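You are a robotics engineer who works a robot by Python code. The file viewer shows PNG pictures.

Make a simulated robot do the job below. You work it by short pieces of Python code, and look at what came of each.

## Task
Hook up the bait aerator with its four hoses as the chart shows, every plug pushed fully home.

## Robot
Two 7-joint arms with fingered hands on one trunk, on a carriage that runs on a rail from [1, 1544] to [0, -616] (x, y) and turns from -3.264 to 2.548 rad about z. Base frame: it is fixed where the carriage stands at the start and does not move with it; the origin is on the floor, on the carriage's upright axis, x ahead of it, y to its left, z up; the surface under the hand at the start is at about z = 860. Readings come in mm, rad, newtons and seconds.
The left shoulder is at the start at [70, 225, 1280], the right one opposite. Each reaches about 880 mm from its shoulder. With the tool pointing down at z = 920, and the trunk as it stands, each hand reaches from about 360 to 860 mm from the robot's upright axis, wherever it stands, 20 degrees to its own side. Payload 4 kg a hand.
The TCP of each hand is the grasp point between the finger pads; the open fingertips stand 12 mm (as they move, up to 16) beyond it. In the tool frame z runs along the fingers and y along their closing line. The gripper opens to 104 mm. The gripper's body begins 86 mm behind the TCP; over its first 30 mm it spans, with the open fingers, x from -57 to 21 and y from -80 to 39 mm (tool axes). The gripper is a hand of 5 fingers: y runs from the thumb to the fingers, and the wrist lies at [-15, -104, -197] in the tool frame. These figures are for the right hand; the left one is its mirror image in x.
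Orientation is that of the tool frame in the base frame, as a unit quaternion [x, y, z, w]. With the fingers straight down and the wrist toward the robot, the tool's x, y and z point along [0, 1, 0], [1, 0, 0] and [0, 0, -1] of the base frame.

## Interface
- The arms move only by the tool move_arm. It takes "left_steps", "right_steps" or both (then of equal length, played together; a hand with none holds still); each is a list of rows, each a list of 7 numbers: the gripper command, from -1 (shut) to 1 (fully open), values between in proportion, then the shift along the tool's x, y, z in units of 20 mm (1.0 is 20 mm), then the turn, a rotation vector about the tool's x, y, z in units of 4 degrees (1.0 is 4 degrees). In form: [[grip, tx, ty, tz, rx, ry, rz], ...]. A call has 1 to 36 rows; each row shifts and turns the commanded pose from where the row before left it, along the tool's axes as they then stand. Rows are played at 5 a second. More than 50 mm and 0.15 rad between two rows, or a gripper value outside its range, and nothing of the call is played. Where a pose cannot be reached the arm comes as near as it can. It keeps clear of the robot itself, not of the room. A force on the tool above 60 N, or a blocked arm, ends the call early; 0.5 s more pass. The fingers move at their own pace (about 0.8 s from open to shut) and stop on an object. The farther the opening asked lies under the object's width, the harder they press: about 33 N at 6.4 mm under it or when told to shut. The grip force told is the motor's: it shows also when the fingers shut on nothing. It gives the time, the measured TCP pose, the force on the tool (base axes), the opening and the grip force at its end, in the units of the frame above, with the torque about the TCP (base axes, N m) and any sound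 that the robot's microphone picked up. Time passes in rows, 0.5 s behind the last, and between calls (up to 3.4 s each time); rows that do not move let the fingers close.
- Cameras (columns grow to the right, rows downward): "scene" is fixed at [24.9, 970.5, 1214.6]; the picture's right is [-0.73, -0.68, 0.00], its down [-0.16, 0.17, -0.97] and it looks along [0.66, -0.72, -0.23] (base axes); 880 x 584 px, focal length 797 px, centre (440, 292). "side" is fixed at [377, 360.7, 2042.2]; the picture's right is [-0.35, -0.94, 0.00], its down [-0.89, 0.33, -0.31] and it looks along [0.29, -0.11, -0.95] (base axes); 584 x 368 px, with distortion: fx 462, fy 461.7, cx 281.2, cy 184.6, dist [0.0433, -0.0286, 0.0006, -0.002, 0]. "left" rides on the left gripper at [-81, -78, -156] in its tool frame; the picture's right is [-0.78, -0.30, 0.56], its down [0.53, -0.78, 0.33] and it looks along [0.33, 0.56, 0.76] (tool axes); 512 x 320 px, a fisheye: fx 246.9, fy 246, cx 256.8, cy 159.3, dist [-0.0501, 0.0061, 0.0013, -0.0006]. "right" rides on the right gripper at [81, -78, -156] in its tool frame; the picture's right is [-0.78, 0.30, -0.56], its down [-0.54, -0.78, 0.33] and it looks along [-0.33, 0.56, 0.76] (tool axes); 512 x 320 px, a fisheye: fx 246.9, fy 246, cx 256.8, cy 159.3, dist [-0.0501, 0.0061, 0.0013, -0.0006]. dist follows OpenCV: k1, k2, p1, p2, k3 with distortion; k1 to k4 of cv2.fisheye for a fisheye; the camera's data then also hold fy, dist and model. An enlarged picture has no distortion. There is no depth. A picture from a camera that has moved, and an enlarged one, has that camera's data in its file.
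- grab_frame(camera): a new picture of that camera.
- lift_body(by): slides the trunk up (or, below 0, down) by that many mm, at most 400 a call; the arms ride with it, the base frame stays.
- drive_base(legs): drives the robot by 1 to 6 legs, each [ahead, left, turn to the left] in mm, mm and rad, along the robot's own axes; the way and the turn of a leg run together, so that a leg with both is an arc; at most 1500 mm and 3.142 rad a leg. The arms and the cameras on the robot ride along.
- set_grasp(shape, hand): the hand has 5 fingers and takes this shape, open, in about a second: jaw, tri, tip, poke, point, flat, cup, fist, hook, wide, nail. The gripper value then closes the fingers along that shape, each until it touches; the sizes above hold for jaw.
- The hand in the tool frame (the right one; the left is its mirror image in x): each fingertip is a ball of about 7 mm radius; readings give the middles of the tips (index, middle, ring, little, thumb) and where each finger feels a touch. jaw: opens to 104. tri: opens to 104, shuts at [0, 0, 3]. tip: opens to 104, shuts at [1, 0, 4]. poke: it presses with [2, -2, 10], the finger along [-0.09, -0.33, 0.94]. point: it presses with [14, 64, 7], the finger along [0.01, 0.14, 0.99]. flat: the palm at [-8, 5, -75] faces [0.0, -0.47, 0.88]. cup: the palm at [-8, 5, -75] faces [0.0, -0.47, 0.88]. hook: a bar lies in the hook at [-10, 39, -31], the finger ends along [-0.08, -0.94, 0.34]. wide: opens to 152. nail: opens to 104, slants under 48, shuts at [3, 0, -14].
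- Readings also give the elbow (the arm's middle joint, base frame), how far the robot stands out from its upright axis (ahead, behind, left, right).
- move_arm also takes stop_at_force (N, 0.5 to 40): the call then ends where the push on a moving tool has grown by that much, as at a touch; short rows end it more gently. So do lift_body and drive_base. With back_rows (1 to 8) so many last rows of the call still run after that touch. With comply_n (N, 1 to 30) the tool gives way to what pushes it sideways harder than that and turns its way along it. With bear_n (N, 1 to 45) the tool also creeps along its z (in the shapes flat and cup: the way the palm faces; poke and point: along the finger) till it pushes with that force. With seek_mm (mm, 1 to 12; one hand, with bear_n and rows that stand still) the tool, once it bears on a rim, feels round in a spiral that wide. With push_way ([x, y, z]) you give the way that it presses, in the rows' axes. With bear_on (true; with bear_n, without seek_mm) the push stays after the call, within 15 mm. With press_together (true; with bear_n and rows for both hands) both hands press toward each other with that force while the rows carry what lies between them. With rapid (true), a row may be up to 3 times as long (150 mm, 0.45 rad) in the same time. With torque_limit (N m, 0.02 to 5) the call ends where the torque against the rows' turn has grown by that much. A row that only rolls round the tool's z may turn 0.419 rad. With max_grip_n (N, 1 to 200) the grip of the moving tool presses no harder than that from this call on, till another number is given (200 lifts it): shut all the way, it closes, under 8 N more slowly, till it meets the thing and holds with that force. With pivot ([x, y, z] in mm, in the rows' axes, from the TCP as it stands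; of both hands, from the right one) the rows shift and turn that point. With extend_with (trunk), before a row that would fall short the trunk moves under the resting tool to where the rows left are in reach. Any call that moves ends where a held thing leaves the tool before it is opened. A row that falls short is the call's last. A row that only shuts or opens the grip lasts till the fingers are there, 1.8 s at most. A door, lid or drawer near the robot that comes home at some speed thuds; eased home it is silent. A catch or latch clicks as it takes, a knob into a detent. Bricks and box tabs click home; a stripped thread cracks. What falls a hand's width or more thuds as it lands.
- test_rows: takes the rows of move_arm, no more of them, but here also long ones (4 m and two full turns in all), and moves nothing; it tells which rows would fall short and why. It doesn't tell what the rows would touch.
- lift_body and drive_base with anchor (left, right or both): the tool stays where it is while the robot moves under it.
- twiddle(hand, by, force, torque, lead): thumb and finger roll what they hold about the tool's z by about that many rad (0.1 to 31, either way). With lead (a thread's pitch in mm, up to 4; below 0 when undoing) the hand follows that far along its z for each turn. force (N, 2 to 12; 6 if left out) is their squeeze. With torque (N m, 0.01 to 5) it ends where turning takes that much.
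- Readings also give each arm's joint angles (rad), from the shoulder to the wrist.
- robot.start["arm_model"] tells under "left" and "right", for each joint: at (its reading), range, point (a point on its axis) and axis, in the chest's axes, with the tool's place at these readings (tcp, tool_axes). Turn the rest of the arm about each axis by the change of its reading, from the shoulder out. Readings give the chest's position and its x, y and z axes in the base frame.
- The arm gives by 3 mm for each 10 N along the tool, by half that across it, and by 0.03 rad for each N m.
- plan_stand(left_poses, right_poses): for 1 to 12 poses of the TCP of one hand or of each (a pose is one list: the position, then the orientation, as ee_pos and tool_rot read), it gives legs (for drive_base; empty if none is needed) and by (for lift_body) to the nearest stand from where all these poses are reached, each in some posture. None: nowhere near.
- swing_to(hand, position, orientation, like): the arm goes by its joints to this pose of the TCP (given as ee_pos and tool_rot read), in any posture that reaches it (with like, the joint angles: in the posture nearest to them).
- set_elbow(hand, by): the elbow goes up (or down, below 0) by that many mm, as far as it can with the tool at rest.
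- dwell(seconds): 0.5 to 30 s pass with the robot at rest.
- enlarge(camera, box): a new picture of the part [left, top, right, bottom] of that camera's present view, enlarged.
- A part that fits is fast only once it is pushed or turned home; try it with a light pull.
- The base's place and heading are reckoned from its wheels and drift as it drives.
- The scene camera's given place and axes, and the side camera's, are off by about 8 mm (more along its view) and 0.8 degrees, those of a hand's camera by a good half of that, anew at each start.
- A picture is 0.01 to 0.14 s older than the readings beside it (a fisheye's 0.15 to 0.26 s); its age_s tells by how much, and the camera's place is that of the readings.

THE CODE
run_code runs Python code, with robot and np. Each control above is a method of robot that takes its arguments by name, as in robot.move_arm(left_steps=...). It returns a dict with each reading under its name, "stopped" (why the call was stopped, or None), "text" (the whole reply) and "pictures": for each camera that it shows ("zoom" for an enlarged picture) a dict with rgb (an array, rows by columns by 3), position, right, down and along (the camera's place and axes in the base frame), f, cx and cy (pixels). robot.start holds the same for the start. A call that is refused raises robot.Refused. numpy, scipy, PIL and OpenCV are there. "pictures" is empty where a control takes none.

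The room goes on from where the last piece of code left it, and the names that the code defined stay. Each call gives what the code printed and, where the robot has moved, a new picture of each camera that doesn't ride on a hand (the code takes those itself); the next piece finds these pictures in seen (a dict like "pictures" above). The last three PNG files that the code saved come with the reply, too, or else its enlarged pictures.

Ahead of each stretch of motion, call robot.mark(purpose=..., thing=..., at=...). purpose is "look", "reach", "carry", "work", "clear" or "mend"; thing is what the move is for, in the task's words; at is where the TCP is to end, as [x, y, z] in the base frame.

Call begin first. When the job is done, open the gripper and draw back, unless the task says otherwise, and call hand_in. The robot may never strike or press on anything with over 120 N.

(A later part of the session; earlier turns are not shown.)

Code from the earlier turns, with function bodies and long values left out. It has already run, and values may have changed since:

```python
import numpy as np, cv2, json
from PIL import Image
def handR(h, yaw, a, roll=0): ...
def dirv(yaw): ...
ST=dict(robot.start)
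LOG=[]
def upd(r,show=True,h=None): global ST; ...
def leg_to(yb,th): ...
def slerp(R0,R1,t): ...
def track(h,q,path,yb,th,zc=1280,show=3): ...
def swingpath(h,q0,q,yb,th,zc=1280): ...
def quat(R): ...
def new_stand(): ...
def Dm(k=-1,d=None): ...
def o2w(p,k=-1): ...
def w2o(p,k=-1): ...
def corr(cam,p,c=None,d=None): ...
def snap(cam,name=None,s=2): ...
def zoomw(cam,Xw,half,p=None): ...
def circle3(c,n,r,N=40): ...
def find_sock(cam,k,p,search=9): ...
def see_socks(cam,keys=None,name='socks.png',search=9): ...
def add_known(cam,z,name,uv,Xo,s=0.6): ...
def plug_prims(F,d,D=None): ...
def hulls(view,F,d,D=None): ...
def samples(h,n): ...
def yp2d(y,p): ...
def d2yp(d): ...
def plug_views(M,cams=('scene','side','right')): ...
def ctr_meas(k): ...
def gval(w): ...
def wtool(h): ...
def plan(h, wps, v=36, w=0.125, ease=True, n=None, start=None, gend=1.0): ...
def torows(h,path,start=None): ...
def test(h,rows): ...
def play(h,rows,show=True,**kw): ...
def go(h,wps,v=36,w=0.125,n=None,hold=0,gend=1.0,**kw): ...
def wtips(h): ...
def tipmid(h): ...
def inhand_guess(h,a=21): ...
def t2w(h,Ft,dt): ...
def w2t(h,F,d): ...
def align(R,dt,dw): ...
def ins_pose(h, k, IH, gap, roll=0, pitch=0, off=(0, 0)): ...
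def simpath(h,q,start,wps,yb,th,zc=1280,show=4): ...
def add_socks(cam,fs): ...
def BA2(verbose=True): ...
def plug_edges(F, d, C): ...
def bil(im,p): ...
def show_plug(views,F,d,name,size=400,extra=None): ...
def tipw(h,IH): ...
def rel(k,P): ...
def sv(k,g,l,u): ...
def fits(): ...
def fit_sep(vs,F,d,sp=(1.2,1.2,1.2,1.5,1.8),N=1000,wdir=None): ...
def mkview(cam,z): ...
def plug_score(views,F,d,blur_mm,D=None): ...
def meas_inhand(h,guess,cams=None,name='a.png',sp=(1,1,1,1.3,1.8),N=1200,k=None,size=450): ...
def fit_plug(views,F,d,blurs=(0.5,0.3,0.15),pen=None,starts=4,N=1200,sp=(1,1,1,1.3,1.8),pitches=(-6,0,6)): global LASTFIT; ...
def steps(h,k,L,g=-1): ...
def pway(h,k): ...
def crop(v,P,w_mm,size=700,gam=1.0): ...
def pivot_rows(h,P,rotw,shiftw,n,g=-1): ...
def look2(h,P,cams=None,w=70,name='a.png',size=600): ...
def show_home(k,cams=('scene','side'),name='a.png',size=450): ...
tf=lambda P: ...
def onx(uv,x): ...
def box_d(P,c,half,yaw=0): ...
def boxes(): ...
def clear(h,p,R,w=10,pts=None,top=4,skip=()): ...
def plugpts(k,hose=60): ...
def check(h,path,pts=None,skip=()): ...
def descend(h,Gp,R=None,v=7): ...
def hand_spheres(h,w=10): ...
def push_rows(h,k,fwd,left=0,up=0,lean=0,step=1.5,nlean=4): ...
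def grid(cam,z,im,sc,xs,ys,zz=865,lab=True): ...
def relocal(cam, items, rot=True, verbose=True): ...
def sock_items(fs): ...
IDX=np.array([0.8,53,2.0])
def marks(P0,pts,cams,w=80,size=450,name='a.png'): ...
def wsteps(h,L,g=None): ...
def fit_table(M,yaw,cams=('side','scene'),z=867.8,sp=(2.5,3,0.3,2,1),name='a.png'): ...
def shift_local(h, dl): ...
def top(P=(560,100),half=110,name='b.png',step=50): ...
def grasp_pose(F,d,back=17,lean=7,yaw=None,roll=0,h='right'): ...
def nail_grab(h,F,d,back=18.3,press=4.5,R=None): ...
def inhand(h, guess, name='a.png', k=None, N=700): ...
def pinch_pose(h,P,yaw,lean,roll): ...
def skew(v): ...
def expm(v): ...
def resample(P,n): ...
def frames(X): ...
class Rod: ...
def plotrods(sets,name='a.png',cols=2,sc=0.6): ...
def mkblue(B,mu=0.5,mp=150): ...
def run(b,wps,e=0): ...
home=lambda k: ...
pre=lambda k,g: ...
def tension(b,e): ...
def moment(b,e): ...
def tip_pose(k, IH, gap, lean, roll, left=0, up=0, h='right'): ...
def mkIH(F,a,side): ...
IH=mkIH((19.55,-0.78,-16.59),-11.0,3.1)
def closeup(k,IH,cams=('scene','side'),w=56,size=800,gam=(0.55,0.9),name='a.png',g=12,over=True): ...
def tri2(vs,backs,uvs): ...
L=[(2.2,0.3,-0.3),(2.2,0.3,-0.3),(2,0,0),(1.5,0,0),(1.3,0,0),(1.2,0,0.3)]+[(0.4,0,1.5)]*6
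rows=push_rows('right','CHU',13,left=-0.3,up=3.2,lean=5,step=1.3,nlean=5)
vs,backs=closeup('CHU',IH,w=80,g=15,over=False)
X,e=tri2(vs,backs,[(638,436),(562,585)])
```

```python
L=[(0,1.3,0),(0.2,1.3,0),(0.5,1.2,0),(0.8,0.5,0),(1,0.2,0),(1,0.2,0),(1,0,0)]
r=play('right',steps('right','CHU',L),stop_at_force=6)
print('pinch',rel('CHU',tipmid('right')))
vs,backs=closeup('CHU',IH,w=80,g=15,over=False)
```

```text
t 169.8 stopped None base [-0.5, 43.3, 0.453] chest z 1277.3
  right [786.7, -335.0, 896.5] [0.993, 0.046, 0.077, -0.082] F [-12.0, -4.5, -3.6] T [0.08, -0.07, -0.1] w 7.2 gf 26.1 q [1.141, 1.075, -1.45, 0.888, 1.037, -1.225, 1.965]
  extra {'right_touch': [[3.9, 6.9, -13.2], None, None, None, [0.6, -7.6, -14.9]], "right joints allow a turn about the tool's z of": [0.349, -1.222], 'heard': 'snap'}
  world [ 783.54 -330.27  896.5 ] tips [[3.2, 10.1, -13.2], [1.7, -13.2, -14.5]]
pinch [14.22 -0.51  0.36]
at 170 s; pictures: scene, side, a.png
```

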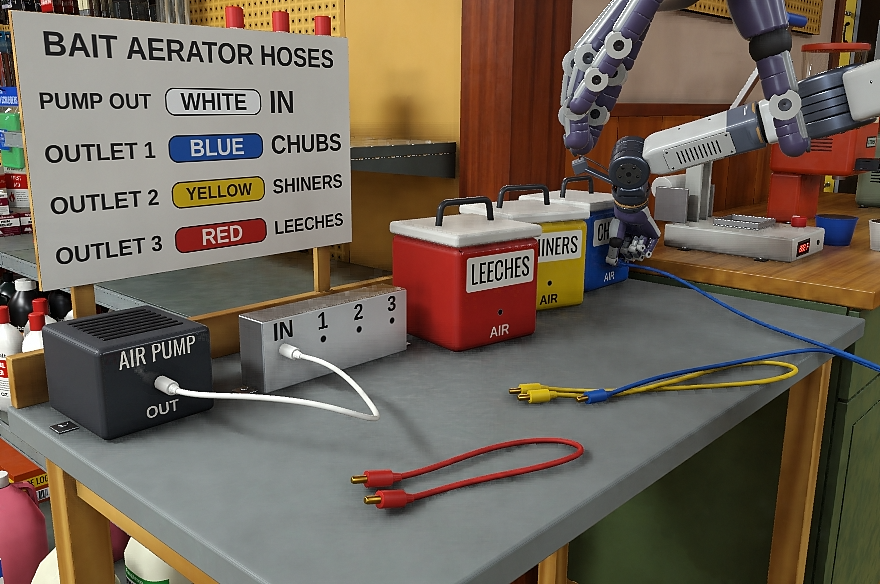

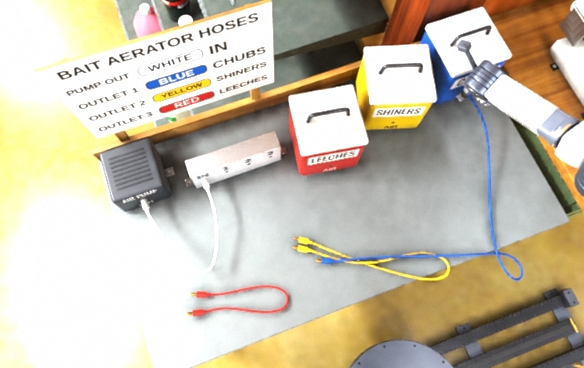

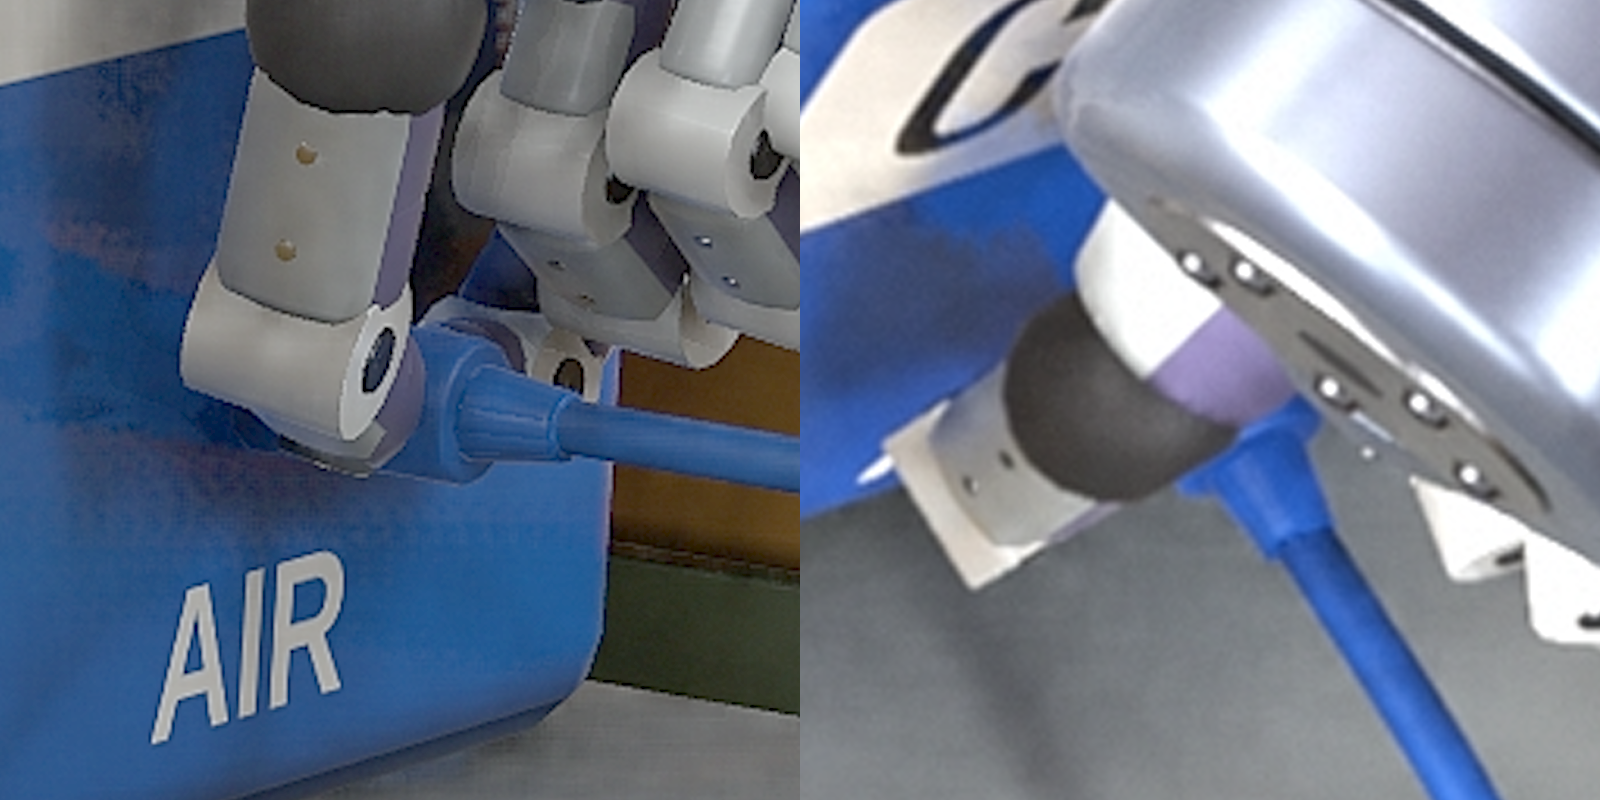

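```python
X,e=tri2(vs,backs,[(566,426),(503,542)]); print('tail',rel('CHU',X),e)
robot.mark(purpose='work',thing='light pull on the blue plug in CHUBS',at=[float(v) for v in wtool('right')[0]+sv('CHU',3,0,0)])
L=[(-2.5,-1.6,-0.4),(-2.5,-1.6,-0.4),(-1.6,-0.9,-0.2),(-1.2,-0.4,0),(0,0,0),(0,0,0)]
r=play('right',steps('right','CHU',L))
print('pinch',rel('CHU',tipmid('right')))
vs,backs=closeup('CHU',IH,w=80,g=15,over=False)
```

```text
tail [32.4  -2.7  -0.48] [0.16, 0.16]
t 171.0 stopped None base [-0.5, 43.3, 0.453] chest z 1276.7
  right [785.2, -335.2, 896.3] [0.992, 0.05, 0.079, -0.085] F [1.8, -2.1, -0.9] T [0.03, 0.11, -0.03] w 7.3 gf 26.0 q [1.134, 1.096, -1.447, 0.92, 1.035, -1.22, 1.974]
  extra {'left_mean force': [-0.01, 0.37, -0.13], 'right_mean force': [1.8, -2.11, -0.99], 'right_touch': [[4.1, 6.2, -14.3], None, None, None, [1.1, -9.0, -15.6]], "right joints allow a turn about the tool's z of": [0.524, -1.222]}
  world [ 782.04 -330.47  896.3 ] tips [[3.7, 10.5, -14.6], [3.6, -13.7, -14.8]]
pinch [14.73 -0.79  1.19]
at 171 s; pictures: scene, side, a.png
```

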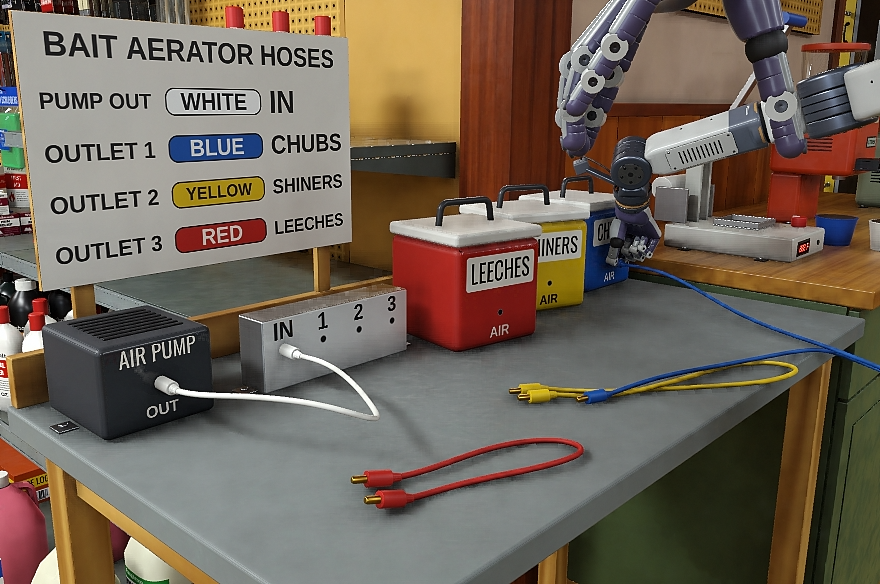

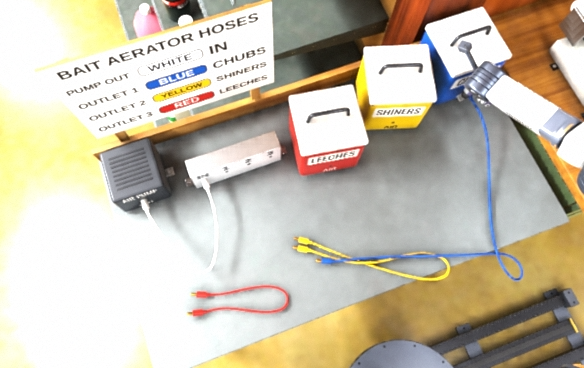

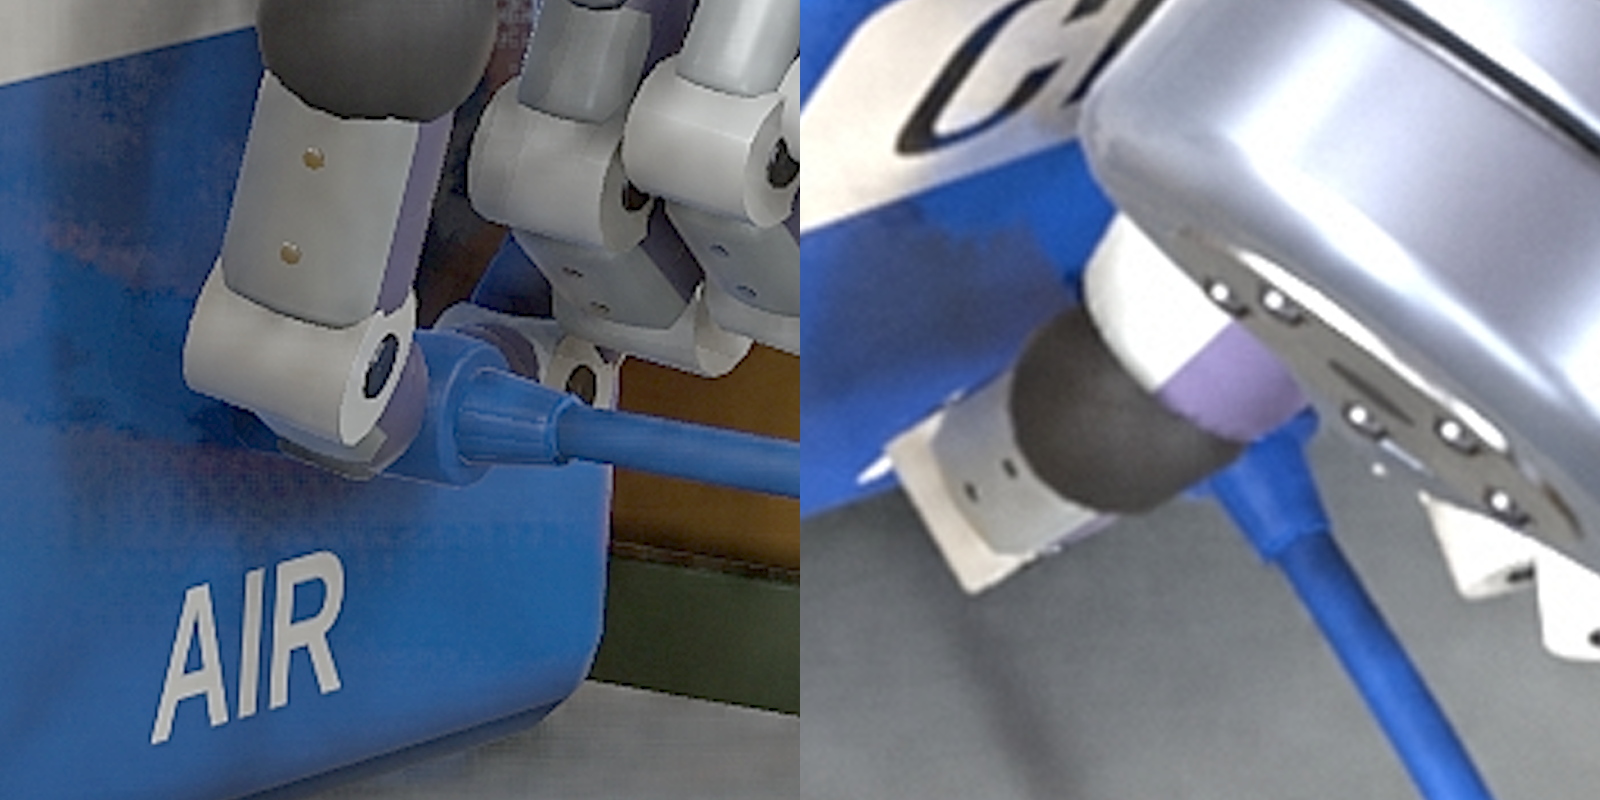

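```python
top((530,190),42,'a.png',step=25)
zs=zoomw('scene',np.array([530,200,870.]),49); Image.fromarray(zs['rgb']).resize((1320,876),Image.LANCZOS).save('b.png')
top((480,-40),120,'c.png')
```

```text
at 171 s; pictures: a.png, b.png, c.png
```

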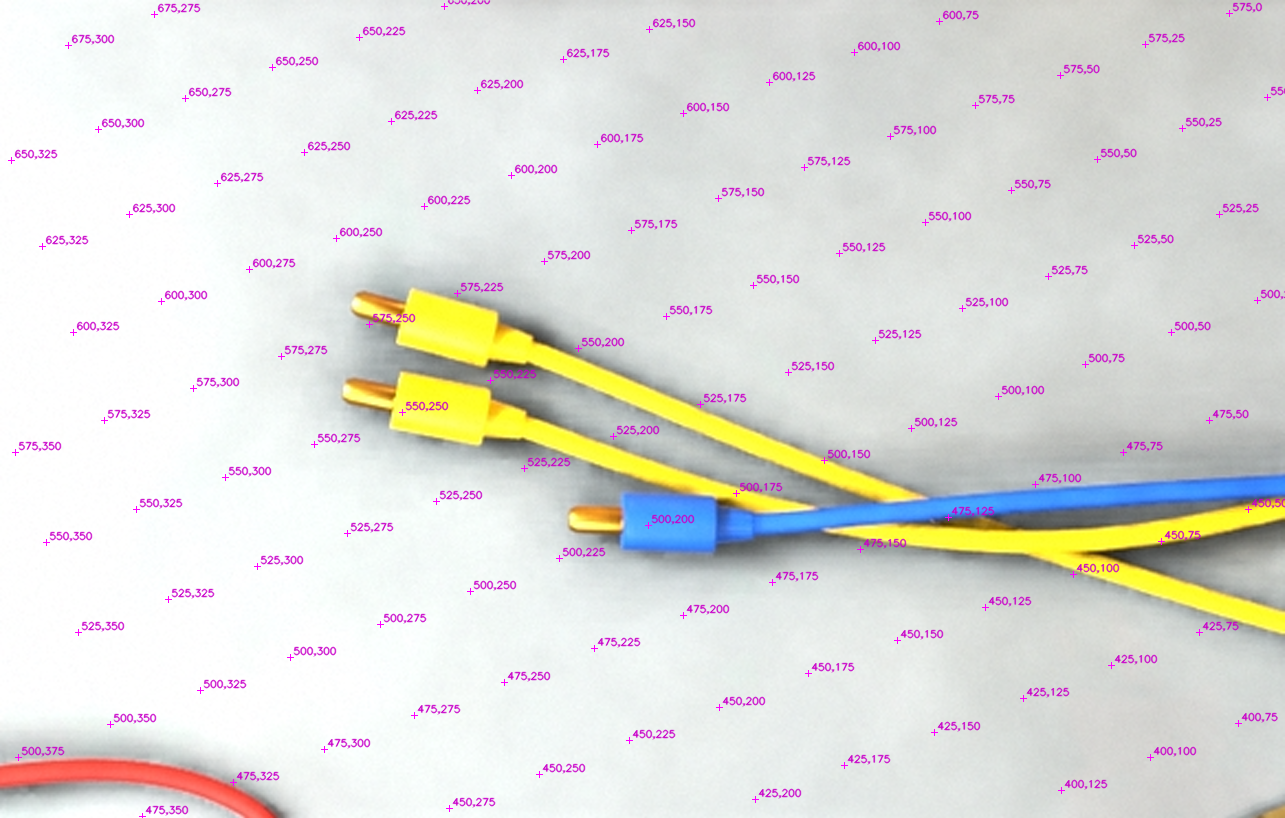

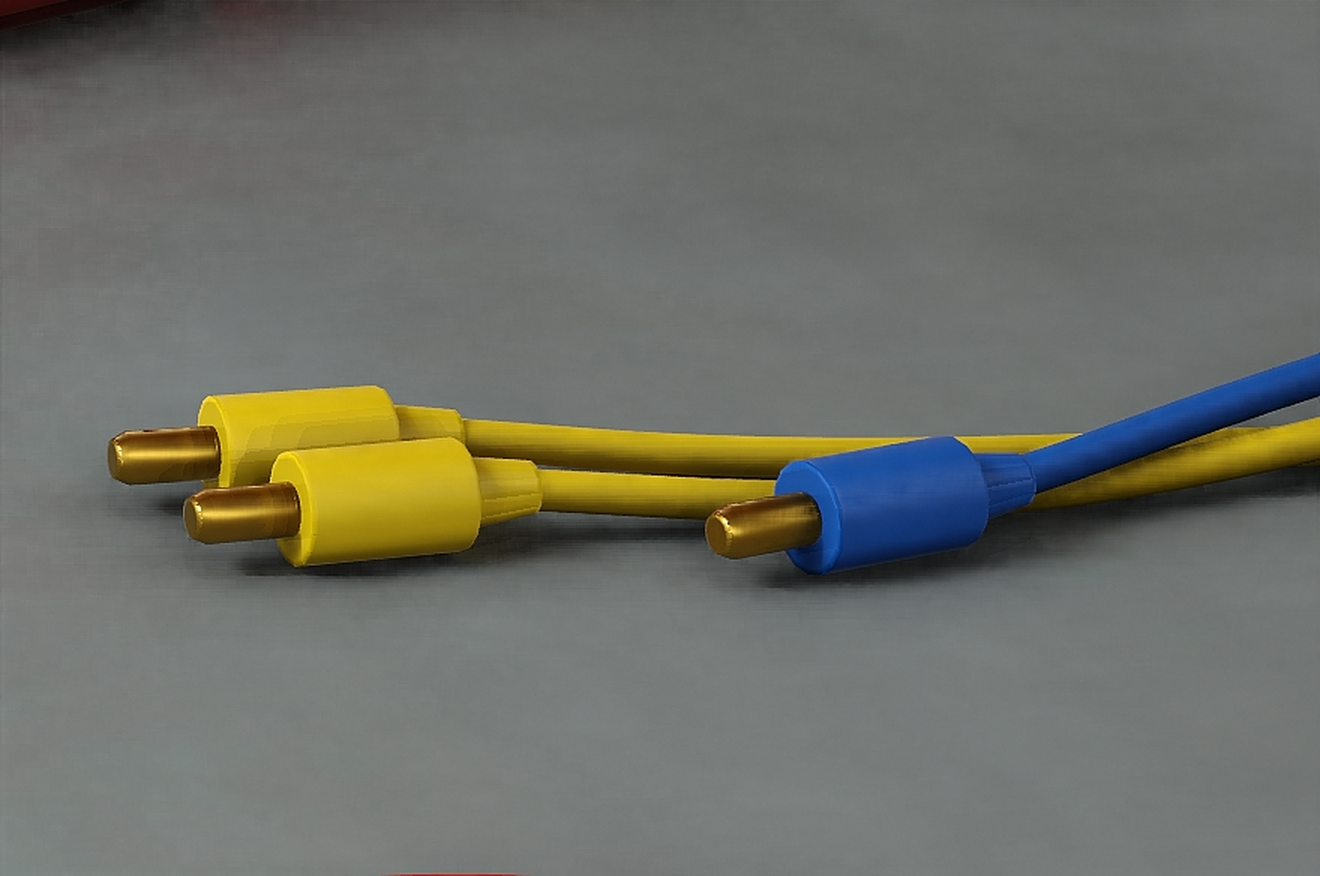

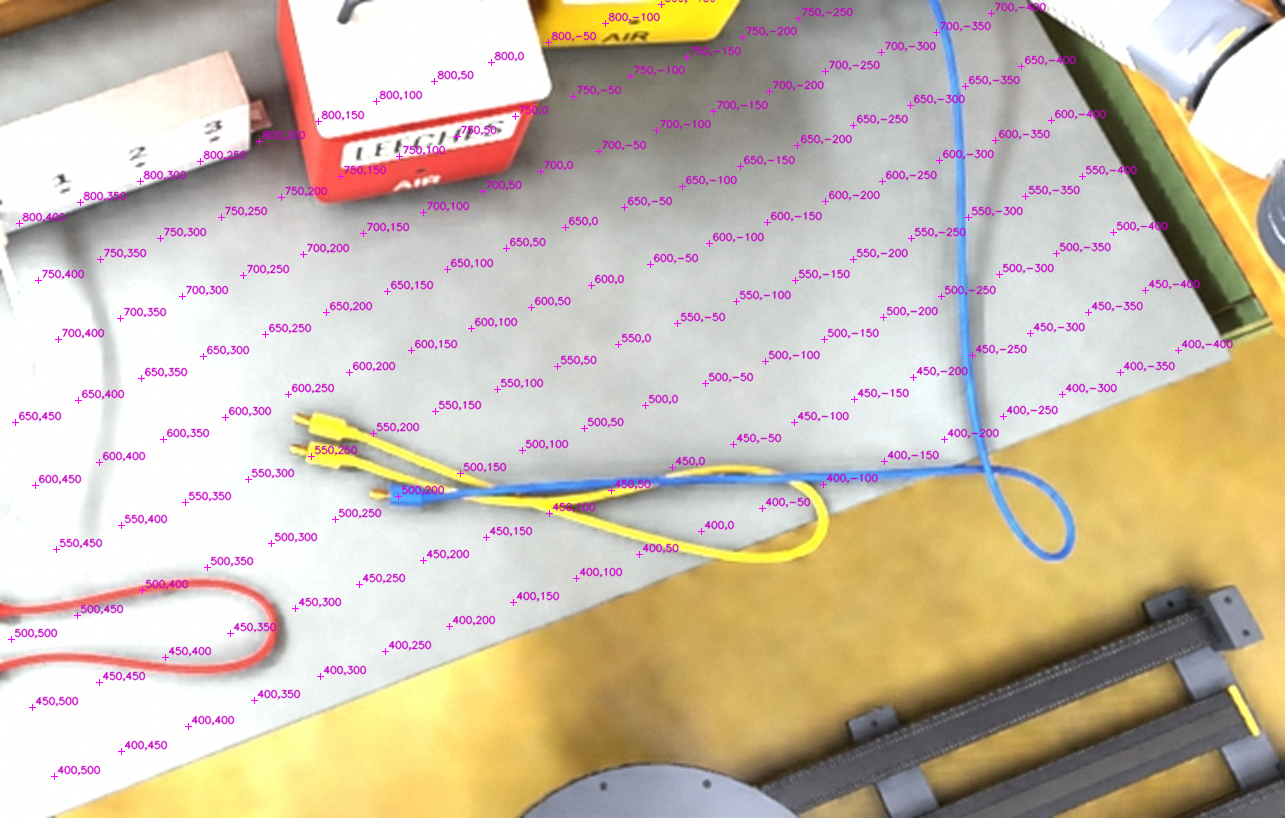

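```python
def fit_free(M,yaw,pitch=0,cams=('side','scene'),name='a.png',z=868):
    d=yp2d(yaw,pitch); F=np.array([M[0],M[1],z])+10*d; vs=plug_views(F-8*d,cams)
    F2,d2,sc=fit_plug(vs,F,d,sp=(1.5,1.5,1,1.5,1.5),N=1600,blurs=(0.8,0.4,0.2)); print(F2,d2yp(d2),round(sc,3)); show_plug(vs,F2,d2,name,400); return F2,d2
FB,dB=fit_free((498.5,196.5),70,-6)
print(IDX)
for l in LOG:
    if l.get('right_shape')=='nail' and l['right_grip_width']>45: print(l['time_s'],l['right_grip_width'],np.array(l['right_fingertips'])[[0,1,4]].tolist())
```

```text
[503.14 206.62 868.05] [68.38 -0.08] 0.752
[ 0.8 53.   2. ]
57.6 95.9 [[1.1, 52.0, 4.1], [-9.2, -4.4, -47.2], [-0.1, -58.5, 1.8]]
85.6 61.7 [[-0.1, 37.8, -3.6], [-8.1, -3.6, -46.7], [0.4, -38.8, -4.9]]
86.8 93.6 [[0.0, 53.9, 3.8], [-8.1, -3.6, -46.7], [-0.1, -55.0, 2.5]]
88.3 95.6 [[-0.2, 53.5, 3.9], [-8.1, -3.6, -46.7], [-0.1, -55.0, 2.5]]
92.4 92.9 [[0.8, 54.2, 4.4], [-8.1, -3.6, -46.7], [-0.1, -55.0, 2.5]]
96.7 95.1 [[0.8, 54.2, 4.4], [-8.1, -3.6, -46.7], [-0.1, -55.0, 2.5]]
107.5 91.1 [[0.1, 56.6, 3.2], [-9.1, -3.8, -47.8], [-0.4, -56.1, 1.2]]
at 171 s; pictures: a.png
```

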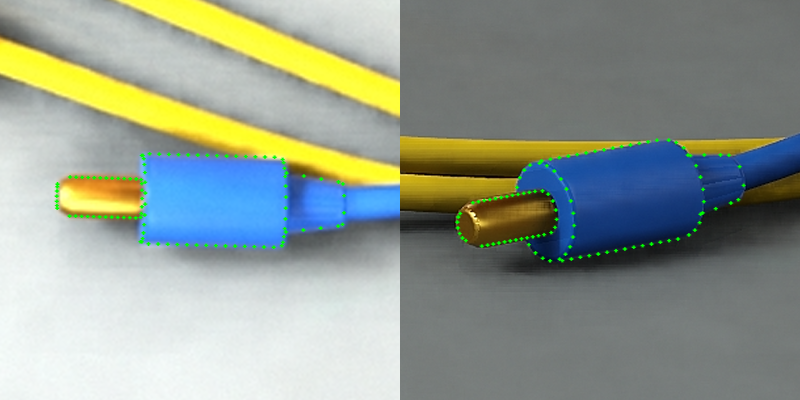

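```python
g0=rel('CHU',tipmid('right'))[0]
r=play('right',steps('right','CHU',[(-1,-0.6,0),(-0.8,-0.4,0),(0,0,0),(0,0,0)])); g1=rel('CHU',tipmid('right'))[0]; print('pinch moved',g1-g0)
IDXO=np.array([0.5,54,4.]); farB=np.array([dB[1],-dB[0],0]); SB=FB+22*dB+11*farB; SB[2]=868
Rsw=handR('right',78,3,8); YBN=590
hov=(SB+[0,0,75]+[0,43-YBN,0]-Rsw@IDXO,Rsw,1)
p,R=wtool('right'); g27=gval(27)
wps=[(p+sv('CHU',14,0,30),R,g27),(p+sv('CHU',70,0,55),slerp(R,Rsw,0.12),g27),hov]
path=[(p+sv('CHU',-1,0,0),R,g27)]*3+plan('right',wps,v=38,w=0.13); path=[(a,b,max(g,g27)) for a,b,g in path]; rows=torows('right',path)
check('right',path,plugpts('CHU')); print(len(rows),test('right',rows))
qh=track('right',ST['right_joint angles'],[(a,b) for a,b,g in path],43,26,1277,show=4)
print([ (i,clear('right',a,b,(g+1)*52,plugpts('CHU'),2)) for i,(a,b,g) in enumerate(path[:8])])
vs,backs=closeup('CHU',IH,w=80,g=15,over=False)
```

```text
t 171.9 stopped None base [-0.5, 43.3, 0.453] chest z 1276.7
  right [784.7, -335.2, 896.0] [0.992, 0.05, 0.079, -0.086] F [5.3, -1.2, -1.6] T [-0.01, 0.13, -0.02] w 7.4 gf 25.9 q [1.133, 1.1, -1.445, 0.927, 1.035, -1.22, 1.974]
  extra {'left_mean force': [-0.17, -0.22, 0.09], 'right_mean force': [5.05, -1.29, -1.11], 'right_touch': [[4.1, 5.7, -13.4], None, None, None, [3.3, -8.8, -15.3]], "right joints allow a turn about the tool's z of": [0.524, -1.222]}
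  world [ 781.54 -330.47  896.  ] tips [[3.7, 10.5, -14.6], [3.6, -13.7, -14.8]]
pinch moved 0.4982710201222531
min clearance (0.4, 'CHU', 1) row 0 of 16
16 every row is in reach
right fingertips at the last pose, as now bent (base frame): [[482.0, -319.0, 966.0], [474.0, -331.0, 1011.0], [469.0, -348.0, 1018.0], [466.0, -360.0, 1022.0], [460.0, -315.0, 970.0]]
0 [ 1.12  1.11 -1.43  0.94  1.03 -1.23  1.98] err 0.0 step 0.02 elb [ 224. -520.  -71.]
4 [ 1.11  1.27 -1.35  1.22  1.   -1.33  2.  ] err 0.0 step 0.19 elb [ 179. -544.  -50.]
8 [ 0.96  1.68 -1.38  1.83  0.95 -1.11  1.87] err 0.0 step 0.11 elb [  57. -565.   14.]
12 [ 0.84  1.98 -1.49  2.15  0.81 -0.74  1.63] err 0.0 step 0.09 elb [ -16. -544.   80.]
15 [ 0.78  2.1  -1.55  2.25  0.71 -0.55  1.48] err 0.0 step 0.03 elb [ -38. -529.  110.]
[(0, [(0.4, 'CHU', 1), (3.7, 'CHUplug', 10)]), (1, [(0.4, 'CHU', 1), (3.7, 'CHUplug', 10)]), (2, [(0.4, 'CHU', 1), (3.7, 'CHUplug', 10)]), (3, [(7.9, 'CHU', 1), (11.0, 'CHUlid', 3)]), (4, [(28.3, 'CHUlid', 3), (29.3, 'CHU', 2)]), (5, [(48.9, 'CHUhose', 0), (59.1, 'CHUplug', 0)]), (6, [(54.9, 'CHUhose', 0), (79.4, 'CHUplug', 1)]), (7, [(65.7, 'CHUhose', 0), (95.7, 'table', 1)])]
at 172 s; pictures: scene, side, a.png
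```

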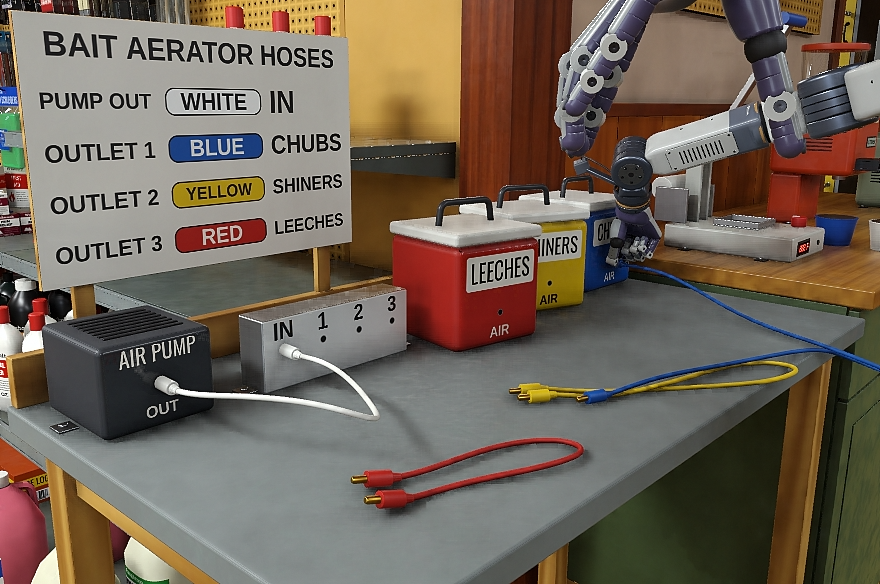

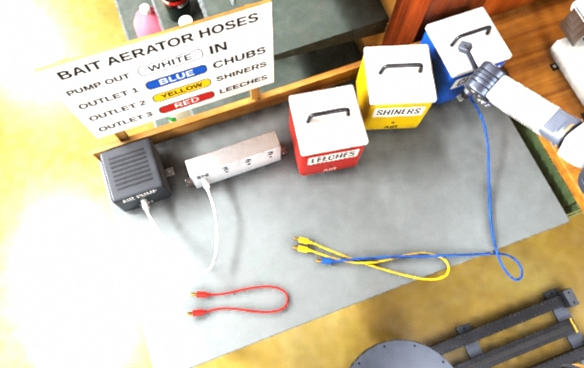

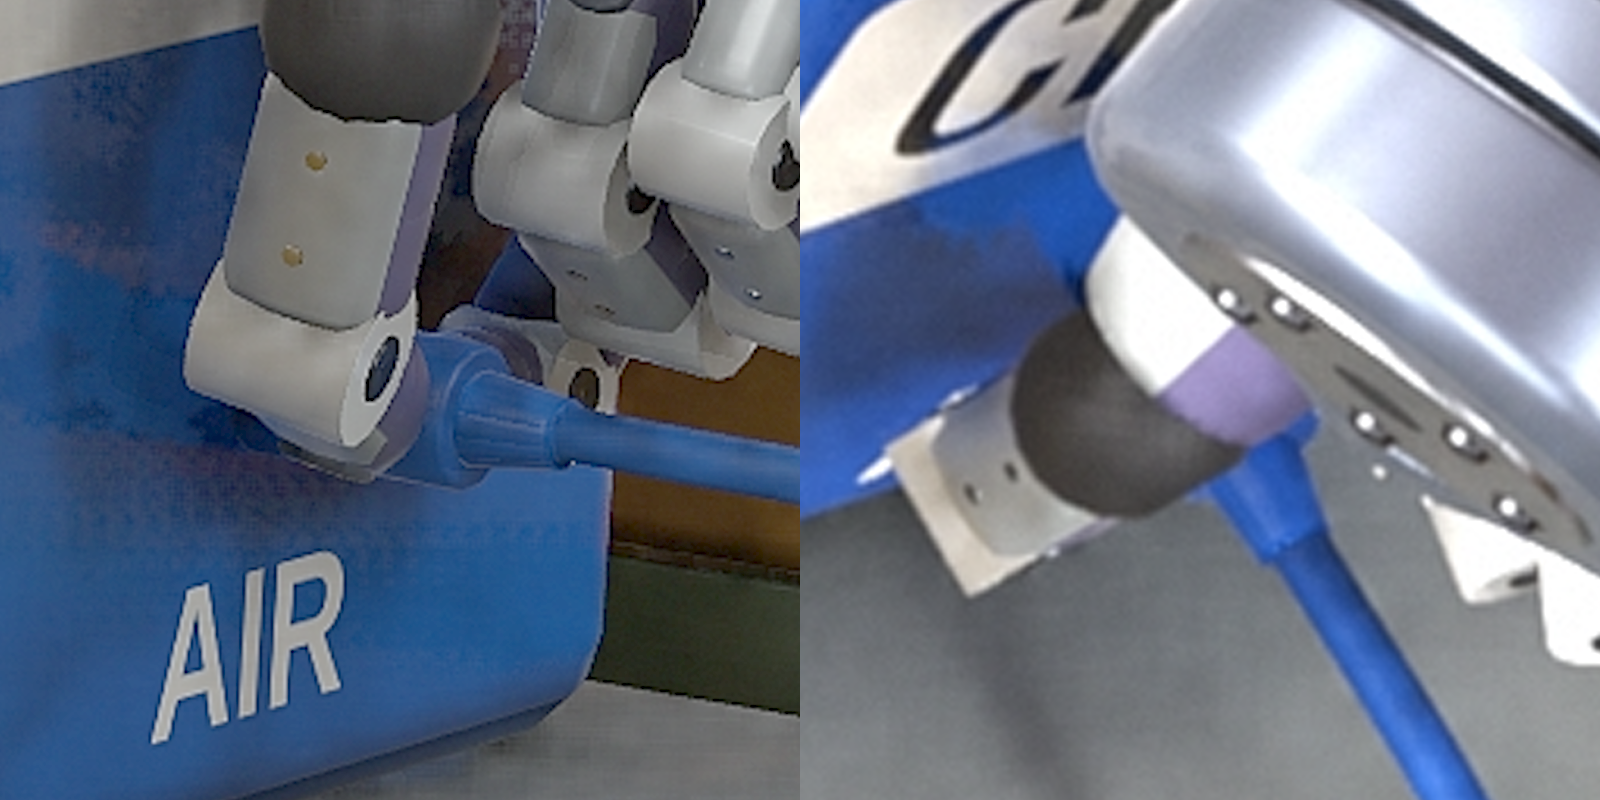

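```python
p,R=wtool('right'); IH0=mkIH((19.5,-2.0,-15.0),5,0)
for ybn,thn in((520,26),(590,26),(660,26),(700,26)):
    hov=(SB+[0,0,75]+[0,43-ybn,0]-Rsw@IDXO,Rsw,1)
    wps=[(p+sv('CHU',14,0,30),R,g27),(p+sv('CHU',70,0,55),slerp(R,Rsw,0.12),g27),hov]
    print('yb',ybn); qh=simpath('right',ST['right_joint angles'],(p,R),wps,43,26,1277,show=99)
    s=(SB+[0,0,75]-Rsw@IDXO,Rsw); e=(SB+[-62,-8,0]-Rsw@IDXO,Rsw); q2=simpath('right',qh,s,[(SB-Rsw@IDXO,Rsw),e],ybn,thn,1277,show=99)
    gp=grasp_pose(np.array([450,213,868.]),dirv(88)); q3=simpath('right',q2,e,[(gp[2]+[0,0,35],gp[1]),(gp[2],gp[1])],ybn,thn,1277,show=99)
    q4=simpath('right',q3,(gp[2],gp[1]),[(gp[2]+[20,20,70],gp[1]),ins_pose('right','1',IH0,60,8,0,(0,10)),ins_pose('right','1',IH0,-14,8,4)],ybn,thn,1277,show=99)
```

```text
yb 520
0 [ 1.14  1.16 -1.42  1.02  1.02 -1.27  2.  ] err 0.0 step 0.1 elb [ 212. -528.  -62.]
12 [ 0.83  1.97 -1.5   2.38  0.64 -0.81  1.62] err 0.0 step 0.02 elb [ -12. -546.   77.]
0 [ 0.82  1.92 -1.56  2.35  0.55 -0.8   1.69] err 0.0 step 0.1 elb [  -0. -552.   66.]
5 [ 0.72  1.87 -1.79  2.38  0.08 -0.79  2.06] err 0.0 step 0.07 elb [  12. -555.   59.]
0 [ 0.72  1.9  -1.78  2.34  0.04 -0.71  2.05] err 0.0 step 0.08 elb [   6. -553.   66.]
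4 [ 0.88  1.85 -2.01  2.15 -0.38 -0.53  2.28] err 0.0 step 0.05 elb [   5. -556.   43.]
0 [ 0.84  1.9  -1.91  2.2  -0.27 -0.52  2.19] err 0.0 step 0.1 elb [  -3. -553.   57.]
17 [ 1.06  0.72 -1.14  0.95  0.73 -1.61  2.28] err 0.0 step 0.08 elb [ 308. -434. -123.]
yb 590
0 [ 1.14  1.16 -1.42  1.02  1.02 -1.27  2.  ] err 0.0 step 0.1 elb [ 212. -528.  -62.]
12 [ 0.81  2.1  -1.57  2.25  0.72 -0.56  1.45] err 0.0 step 0.03 elb [ -42. -529.  106.]
0 [ 0.84  2.05 -1.65  2.22  0.62 -0.56  1.52] err 0.0 step 0.1 elb [ -34. -536.   90.]
5 [ 0.96  2.04 -2.01  2.25  0.13 -0.54  1.86] err 0.0 step 0.06 elb [ -47. -537.   72.]
0 [ 0.96  2.05 -1.99  2.2   0.12 -0.46  1.85] err 0.0 step 0.07 elb [ -50. -535.   75.]
4 [ 1.32  2.06 -2.29  2.   -0.13 -0.25  1.85] err 0.0 step 0.07 elb [ -75. -532.   24.]
0 [ 1.2   2.07 -2.16  2.05 -0.07 -0.25  1.83] err 0.0 step 0.13 elb [ -71. -532.   44.]
17 [ 1.09  0.87 -1.28  0.99  0.86 -1.51  2.26] err 0.0 step 0.08 elb [ 280. -472. -102.]
yb 660
0 [ 1.14  1.16 -1.42  1.02  1.02 -1.27  2.  ] err 0.0 step 0.1 elb [ 212. -528.  -62.]
12 [ 0.74  2.16 -1.6   2.09  0.91 -0.33  1.22] err 0.0 step 0.06 elb [ -47. -518.  128.]
0 [ 0.82  2.11 -1.69  2.06  0.8  -0.35  1.28] err 0.0 step 0.1 elb [ -47. -527.  107.]
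5 [ 1.09  2.15 -2.09  2.07  0.39 -0.33  1.5 ] err 0.0 step 0.04 elb [ -87. -519.   71.]
0 [ 1.07  2.14 -2.06  2.03  0.39 -0.25  1.49] err 0.0 step 0.08 elb [ -83. -520.   73.]
4 [ 1.35  2.11 -2.29  1.81  0.31 -0.02  1.37] err 0.0 step 0.07 elb [ -91. -524.   23.]
0 [ 1.23  2.12 -2.17  1.86  0.34 -0.03  1.38] err 0.0 step 0.11 elb [ -88. -524.   43.]
17 [ 1.16  0.99 -1.46  0.97  0.99 -1.38  2.2 ] err 0.0 step 0.08 elb [ 258. -498.  -79.]
yb 700
0 [ 1.14  1.16 -1.42  1.02  1.02 -1.27  2.  ] err 0.0 step 0.1 elb [ 212. -528.  -62.]
12 [ 0.62  2.17 -1.59  1.98  1.1  -0.17  1.04] err 0.0 step 0.08 elb [ -33. -517.  143.]
0 [ 0.74  2.12 -1.69  1.95  0.99 -0.21  1.09] err 0.0 step 0.12 elb [ -41. -525.  117.]
5 [ 1.1   2.17 -2.1   1.96  0.61 -0.21  1.26] err 0.0 step 0.04 elb [ -93. -515.   72.]
0 [ 1.05  2.15 -2.07  1.91  0.62 -0.13  1.25] err 0.0 step 0.08 elb [ -83. -519.   76.]
4 [ 1.24  2.06 -2.26  1.68  0.64  0.13  1.11] err 0.0 step 0.07 elb [ -74. -532.   35.]
0 [ 1.13  2.08 -2.15  1.73  0.65  0.12  1.13] err 0.0 step 0.12 elb [ -72. -530.   55.]
17 [ 1.21  1.04 -1.57  0.94  1.06 -1.3   2.15] err 0.0 step 0.08 elb [ 248. -508.  -67.]
at 172 s; pictures: none, as the robot has not moved
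```

```python
YBN=555; p,R=wtool('right')
hov=(SB+[0,0,70]+[0,43-YBN,0]-Rsw@IDXO,Rsw,1)
wps=[(p+sv('CHU',12,0,30),R,g27),(p+sv('CHU',70,0,55),slerp(R,Rsw,0.12),g27),hov]
path=[(p+sv('CHU',-1.5,0,0),R,g27)]*3+plan('right',wps,v=38,w=0.13); path=[(a,b,max(g,g27)) for a,b,g in path]; rows=torows('right',path)
robot.mark(purpose='clear',thing='let go of the blue plug in CHUBS',at=[float(v) for v in hov[0]])
t=test('right',rows); print(t[:30])
r=play('right',rows)
if not r['stopped']:
    robot.mark(purpose='reach',thing='free blue plug',at=[float(v) for v in SB-Rsw@IDXO])
    r=upd(robot.drive_base(legs=[leg_to(YBN,26)]),h='right'); new_stand()
show_home('CHU',name='a.png'); fs=see_socks('right',['1','2','3','LEE','IN'],search=14); snap('right','c')
```

```text
every row is in reach
right fi
t 175.5 stopped None base [-0.5, 43.3, 0.453] chest z 1277.6
  right [469.1, -283.3, 946.0] [0.777, 0.626, -0.023, -0.067] F [0.3, -0.1, 0.1] T [0.02, -0.02, -0.05] w 98.8 gf 0.0 q [0.962, 2.021, -1.656, 2.311, 0.656, -0.721, 1.499]
  extra {"right joints allow a turn about the tool's z of": [1.92, -0.524]}
  world [ 466.04 -277.92  946.  ] tips [[0.0, 57.9, 2.1], [0.1, -59.0, 2.1]]
t 179.0 stopped None base [4.2, 550.8, 0.447] chest z 1277.9
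  right [468.4, 226.0, 947.2] [0.779, 0.623, -0.021, -0.067] F [-0.7, -0.5, 0.2] T [-0.01, -0.01, -0.01] w 98.9 gf 0.2 q [0.963, 2.021, -1.656, 2.311, 0.658, -0.721, 1.501]
right 3 True d [-14.1  -32.12] score 1.52 ratio 1.3
right LEE True d [-11.9 -25.5] score 1.46 ratio 1.25
at 179 s; pictures: scene, side, a.png, socks.png, c.png
```

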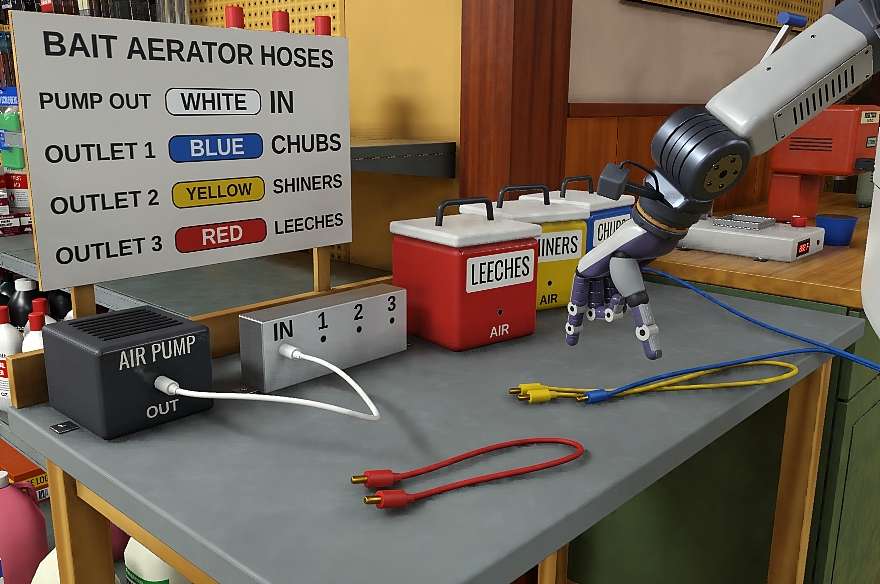

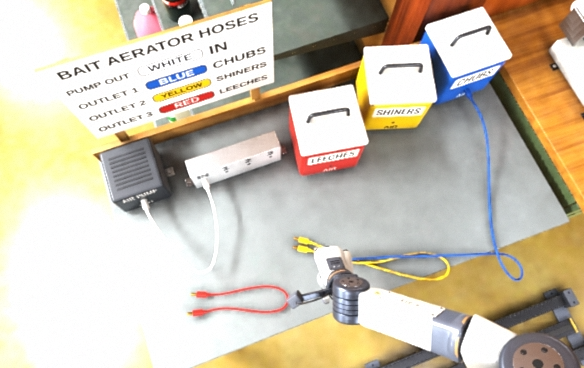

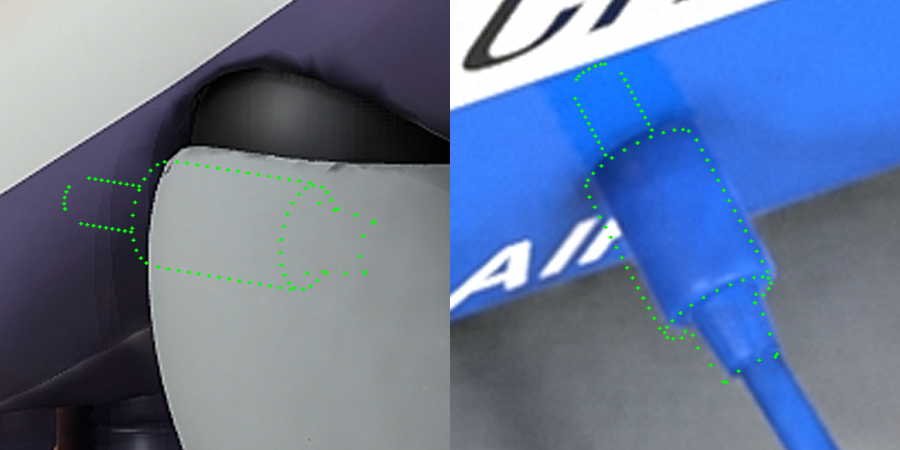

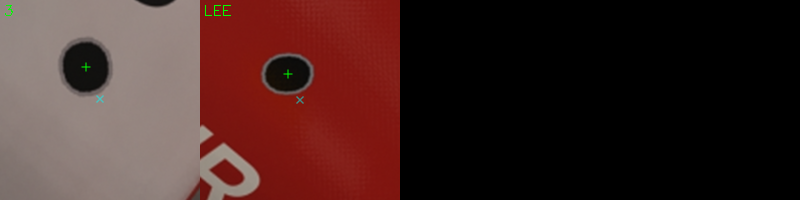

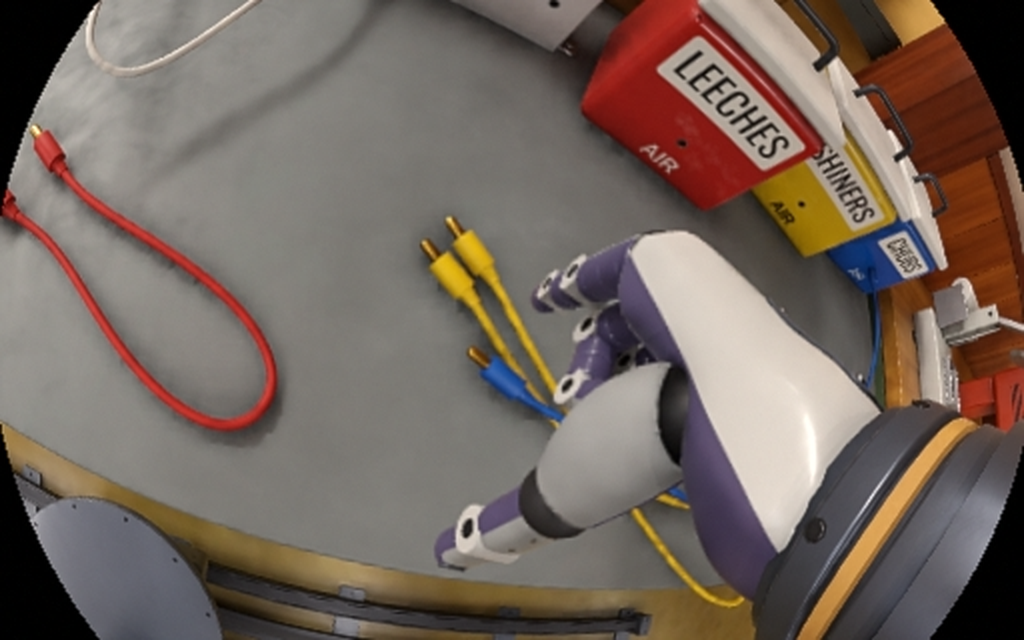

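```python
relocal('right',sock_items(fs),rot=False)
F2,d2=fit_table(FB-10*dB,68.4,cams=('right','scene'),z=868); print('dl',F2-FB)
shift_local('right',F2-FB); print('tips',wtips('right')[[0,4]],ST['right_fingertips'])
Y1F,Y1d=fit_free((570.5,232),55,0,name='b.png'); Y2F,Y2d=fit_free((551,246),60,0,name='c.png')
```

```text
local shift [-4.02 -3.83 -0.11] turn -0.0 resid [0.43 0.14]
[502.11 206.88 868.48] [69.24  2.79] 0.747
dl [-1.04  0.27  0.43]
tips [[520.53 213.46 937.45]
 [407.45 238.89 952.71]] [[0.0, 57.9, 2.1], [-8.3, -4.2, -47.1], [-25.6, -7.4, -56.4], [-36.9, -8.5, -60.9], [0.1, -59.0, 2.1]]
[573.62 240.95 868.02] [55.29  0.38] 0.668
[553.23 251.23 868.32] [59.48  1.28] 0.736
at 179 s; pictures: a.png, b.png, c.png
```

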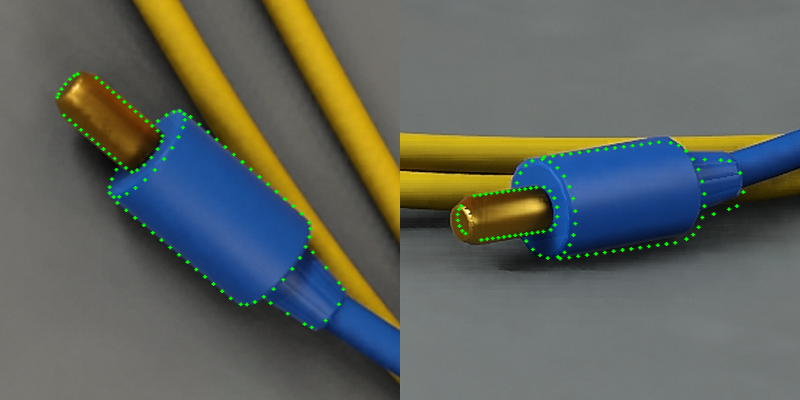

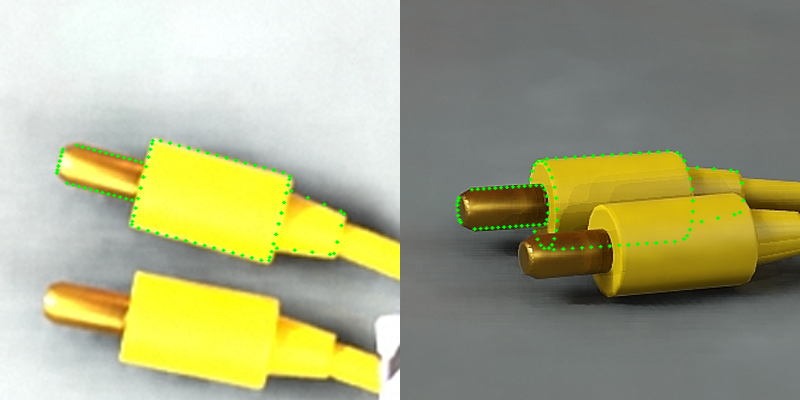

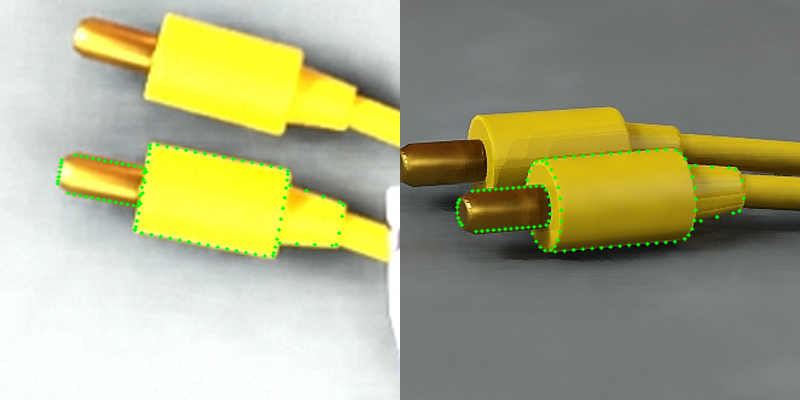

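```python
it=np.array(ST['right_fingertips'][0]); p,R=wtool('right')
def ipose(a,b,z): P=FB+a*dB+b*farB; P[2]=z; return (P-R@it,R,1)
r=go('right',[ipose(22,11,880)],v=26,hold=1,show=False); print(wtips('right')[0],FB+22*dB+11*farB)
it=np.array(ST['right_fingertips'][0])
robot.mark(purpose='work',thing='nudge the free blue plug off the yellow hose',at=[float(v) for v in ipose(0.5,-52,868.5)[0]])
r=go('right',[ipose(20,11,868.6),ipose(8.5,7,868.4),ipose(6.5,-10,868.4),ipose(4.5,-30,868.4),ipose(0.5,-52,868.4)],v=7,stop_at_force=5)
print(wtips('right')[0]); snap('right','c'); look2('right',wtips('right')[0],cams=('scene','right'),w=130)
```

```text
[520.3  224.28 879.28] [521.47 223.02 868.02]
t 184.1 stopped None base [4.2, 550.9, 0.447] chest z 1277.7
  right [403.7, 237.7, 877.9] [0.779, 0.623, -0.022, -0.068] F [0.1, -0.2, 0.9] T [0.01, -0.01, 0.01] w 99.0 gf 0.1 q [1.0, 1.939, -2.035, 2.351, 0.108, -0.744, 1.925]
  extra {"right joints allow a turn about the tool's z of": [1.571, -5.934]}
  world [400.08 237.68 877.79] tips [[0.0, 57.9, 2.1], [0.1, -59.0, 2.1]]
[455.82 225.3  867.99]
at 184 s; pictures: scene, side, c.png, a.png
```

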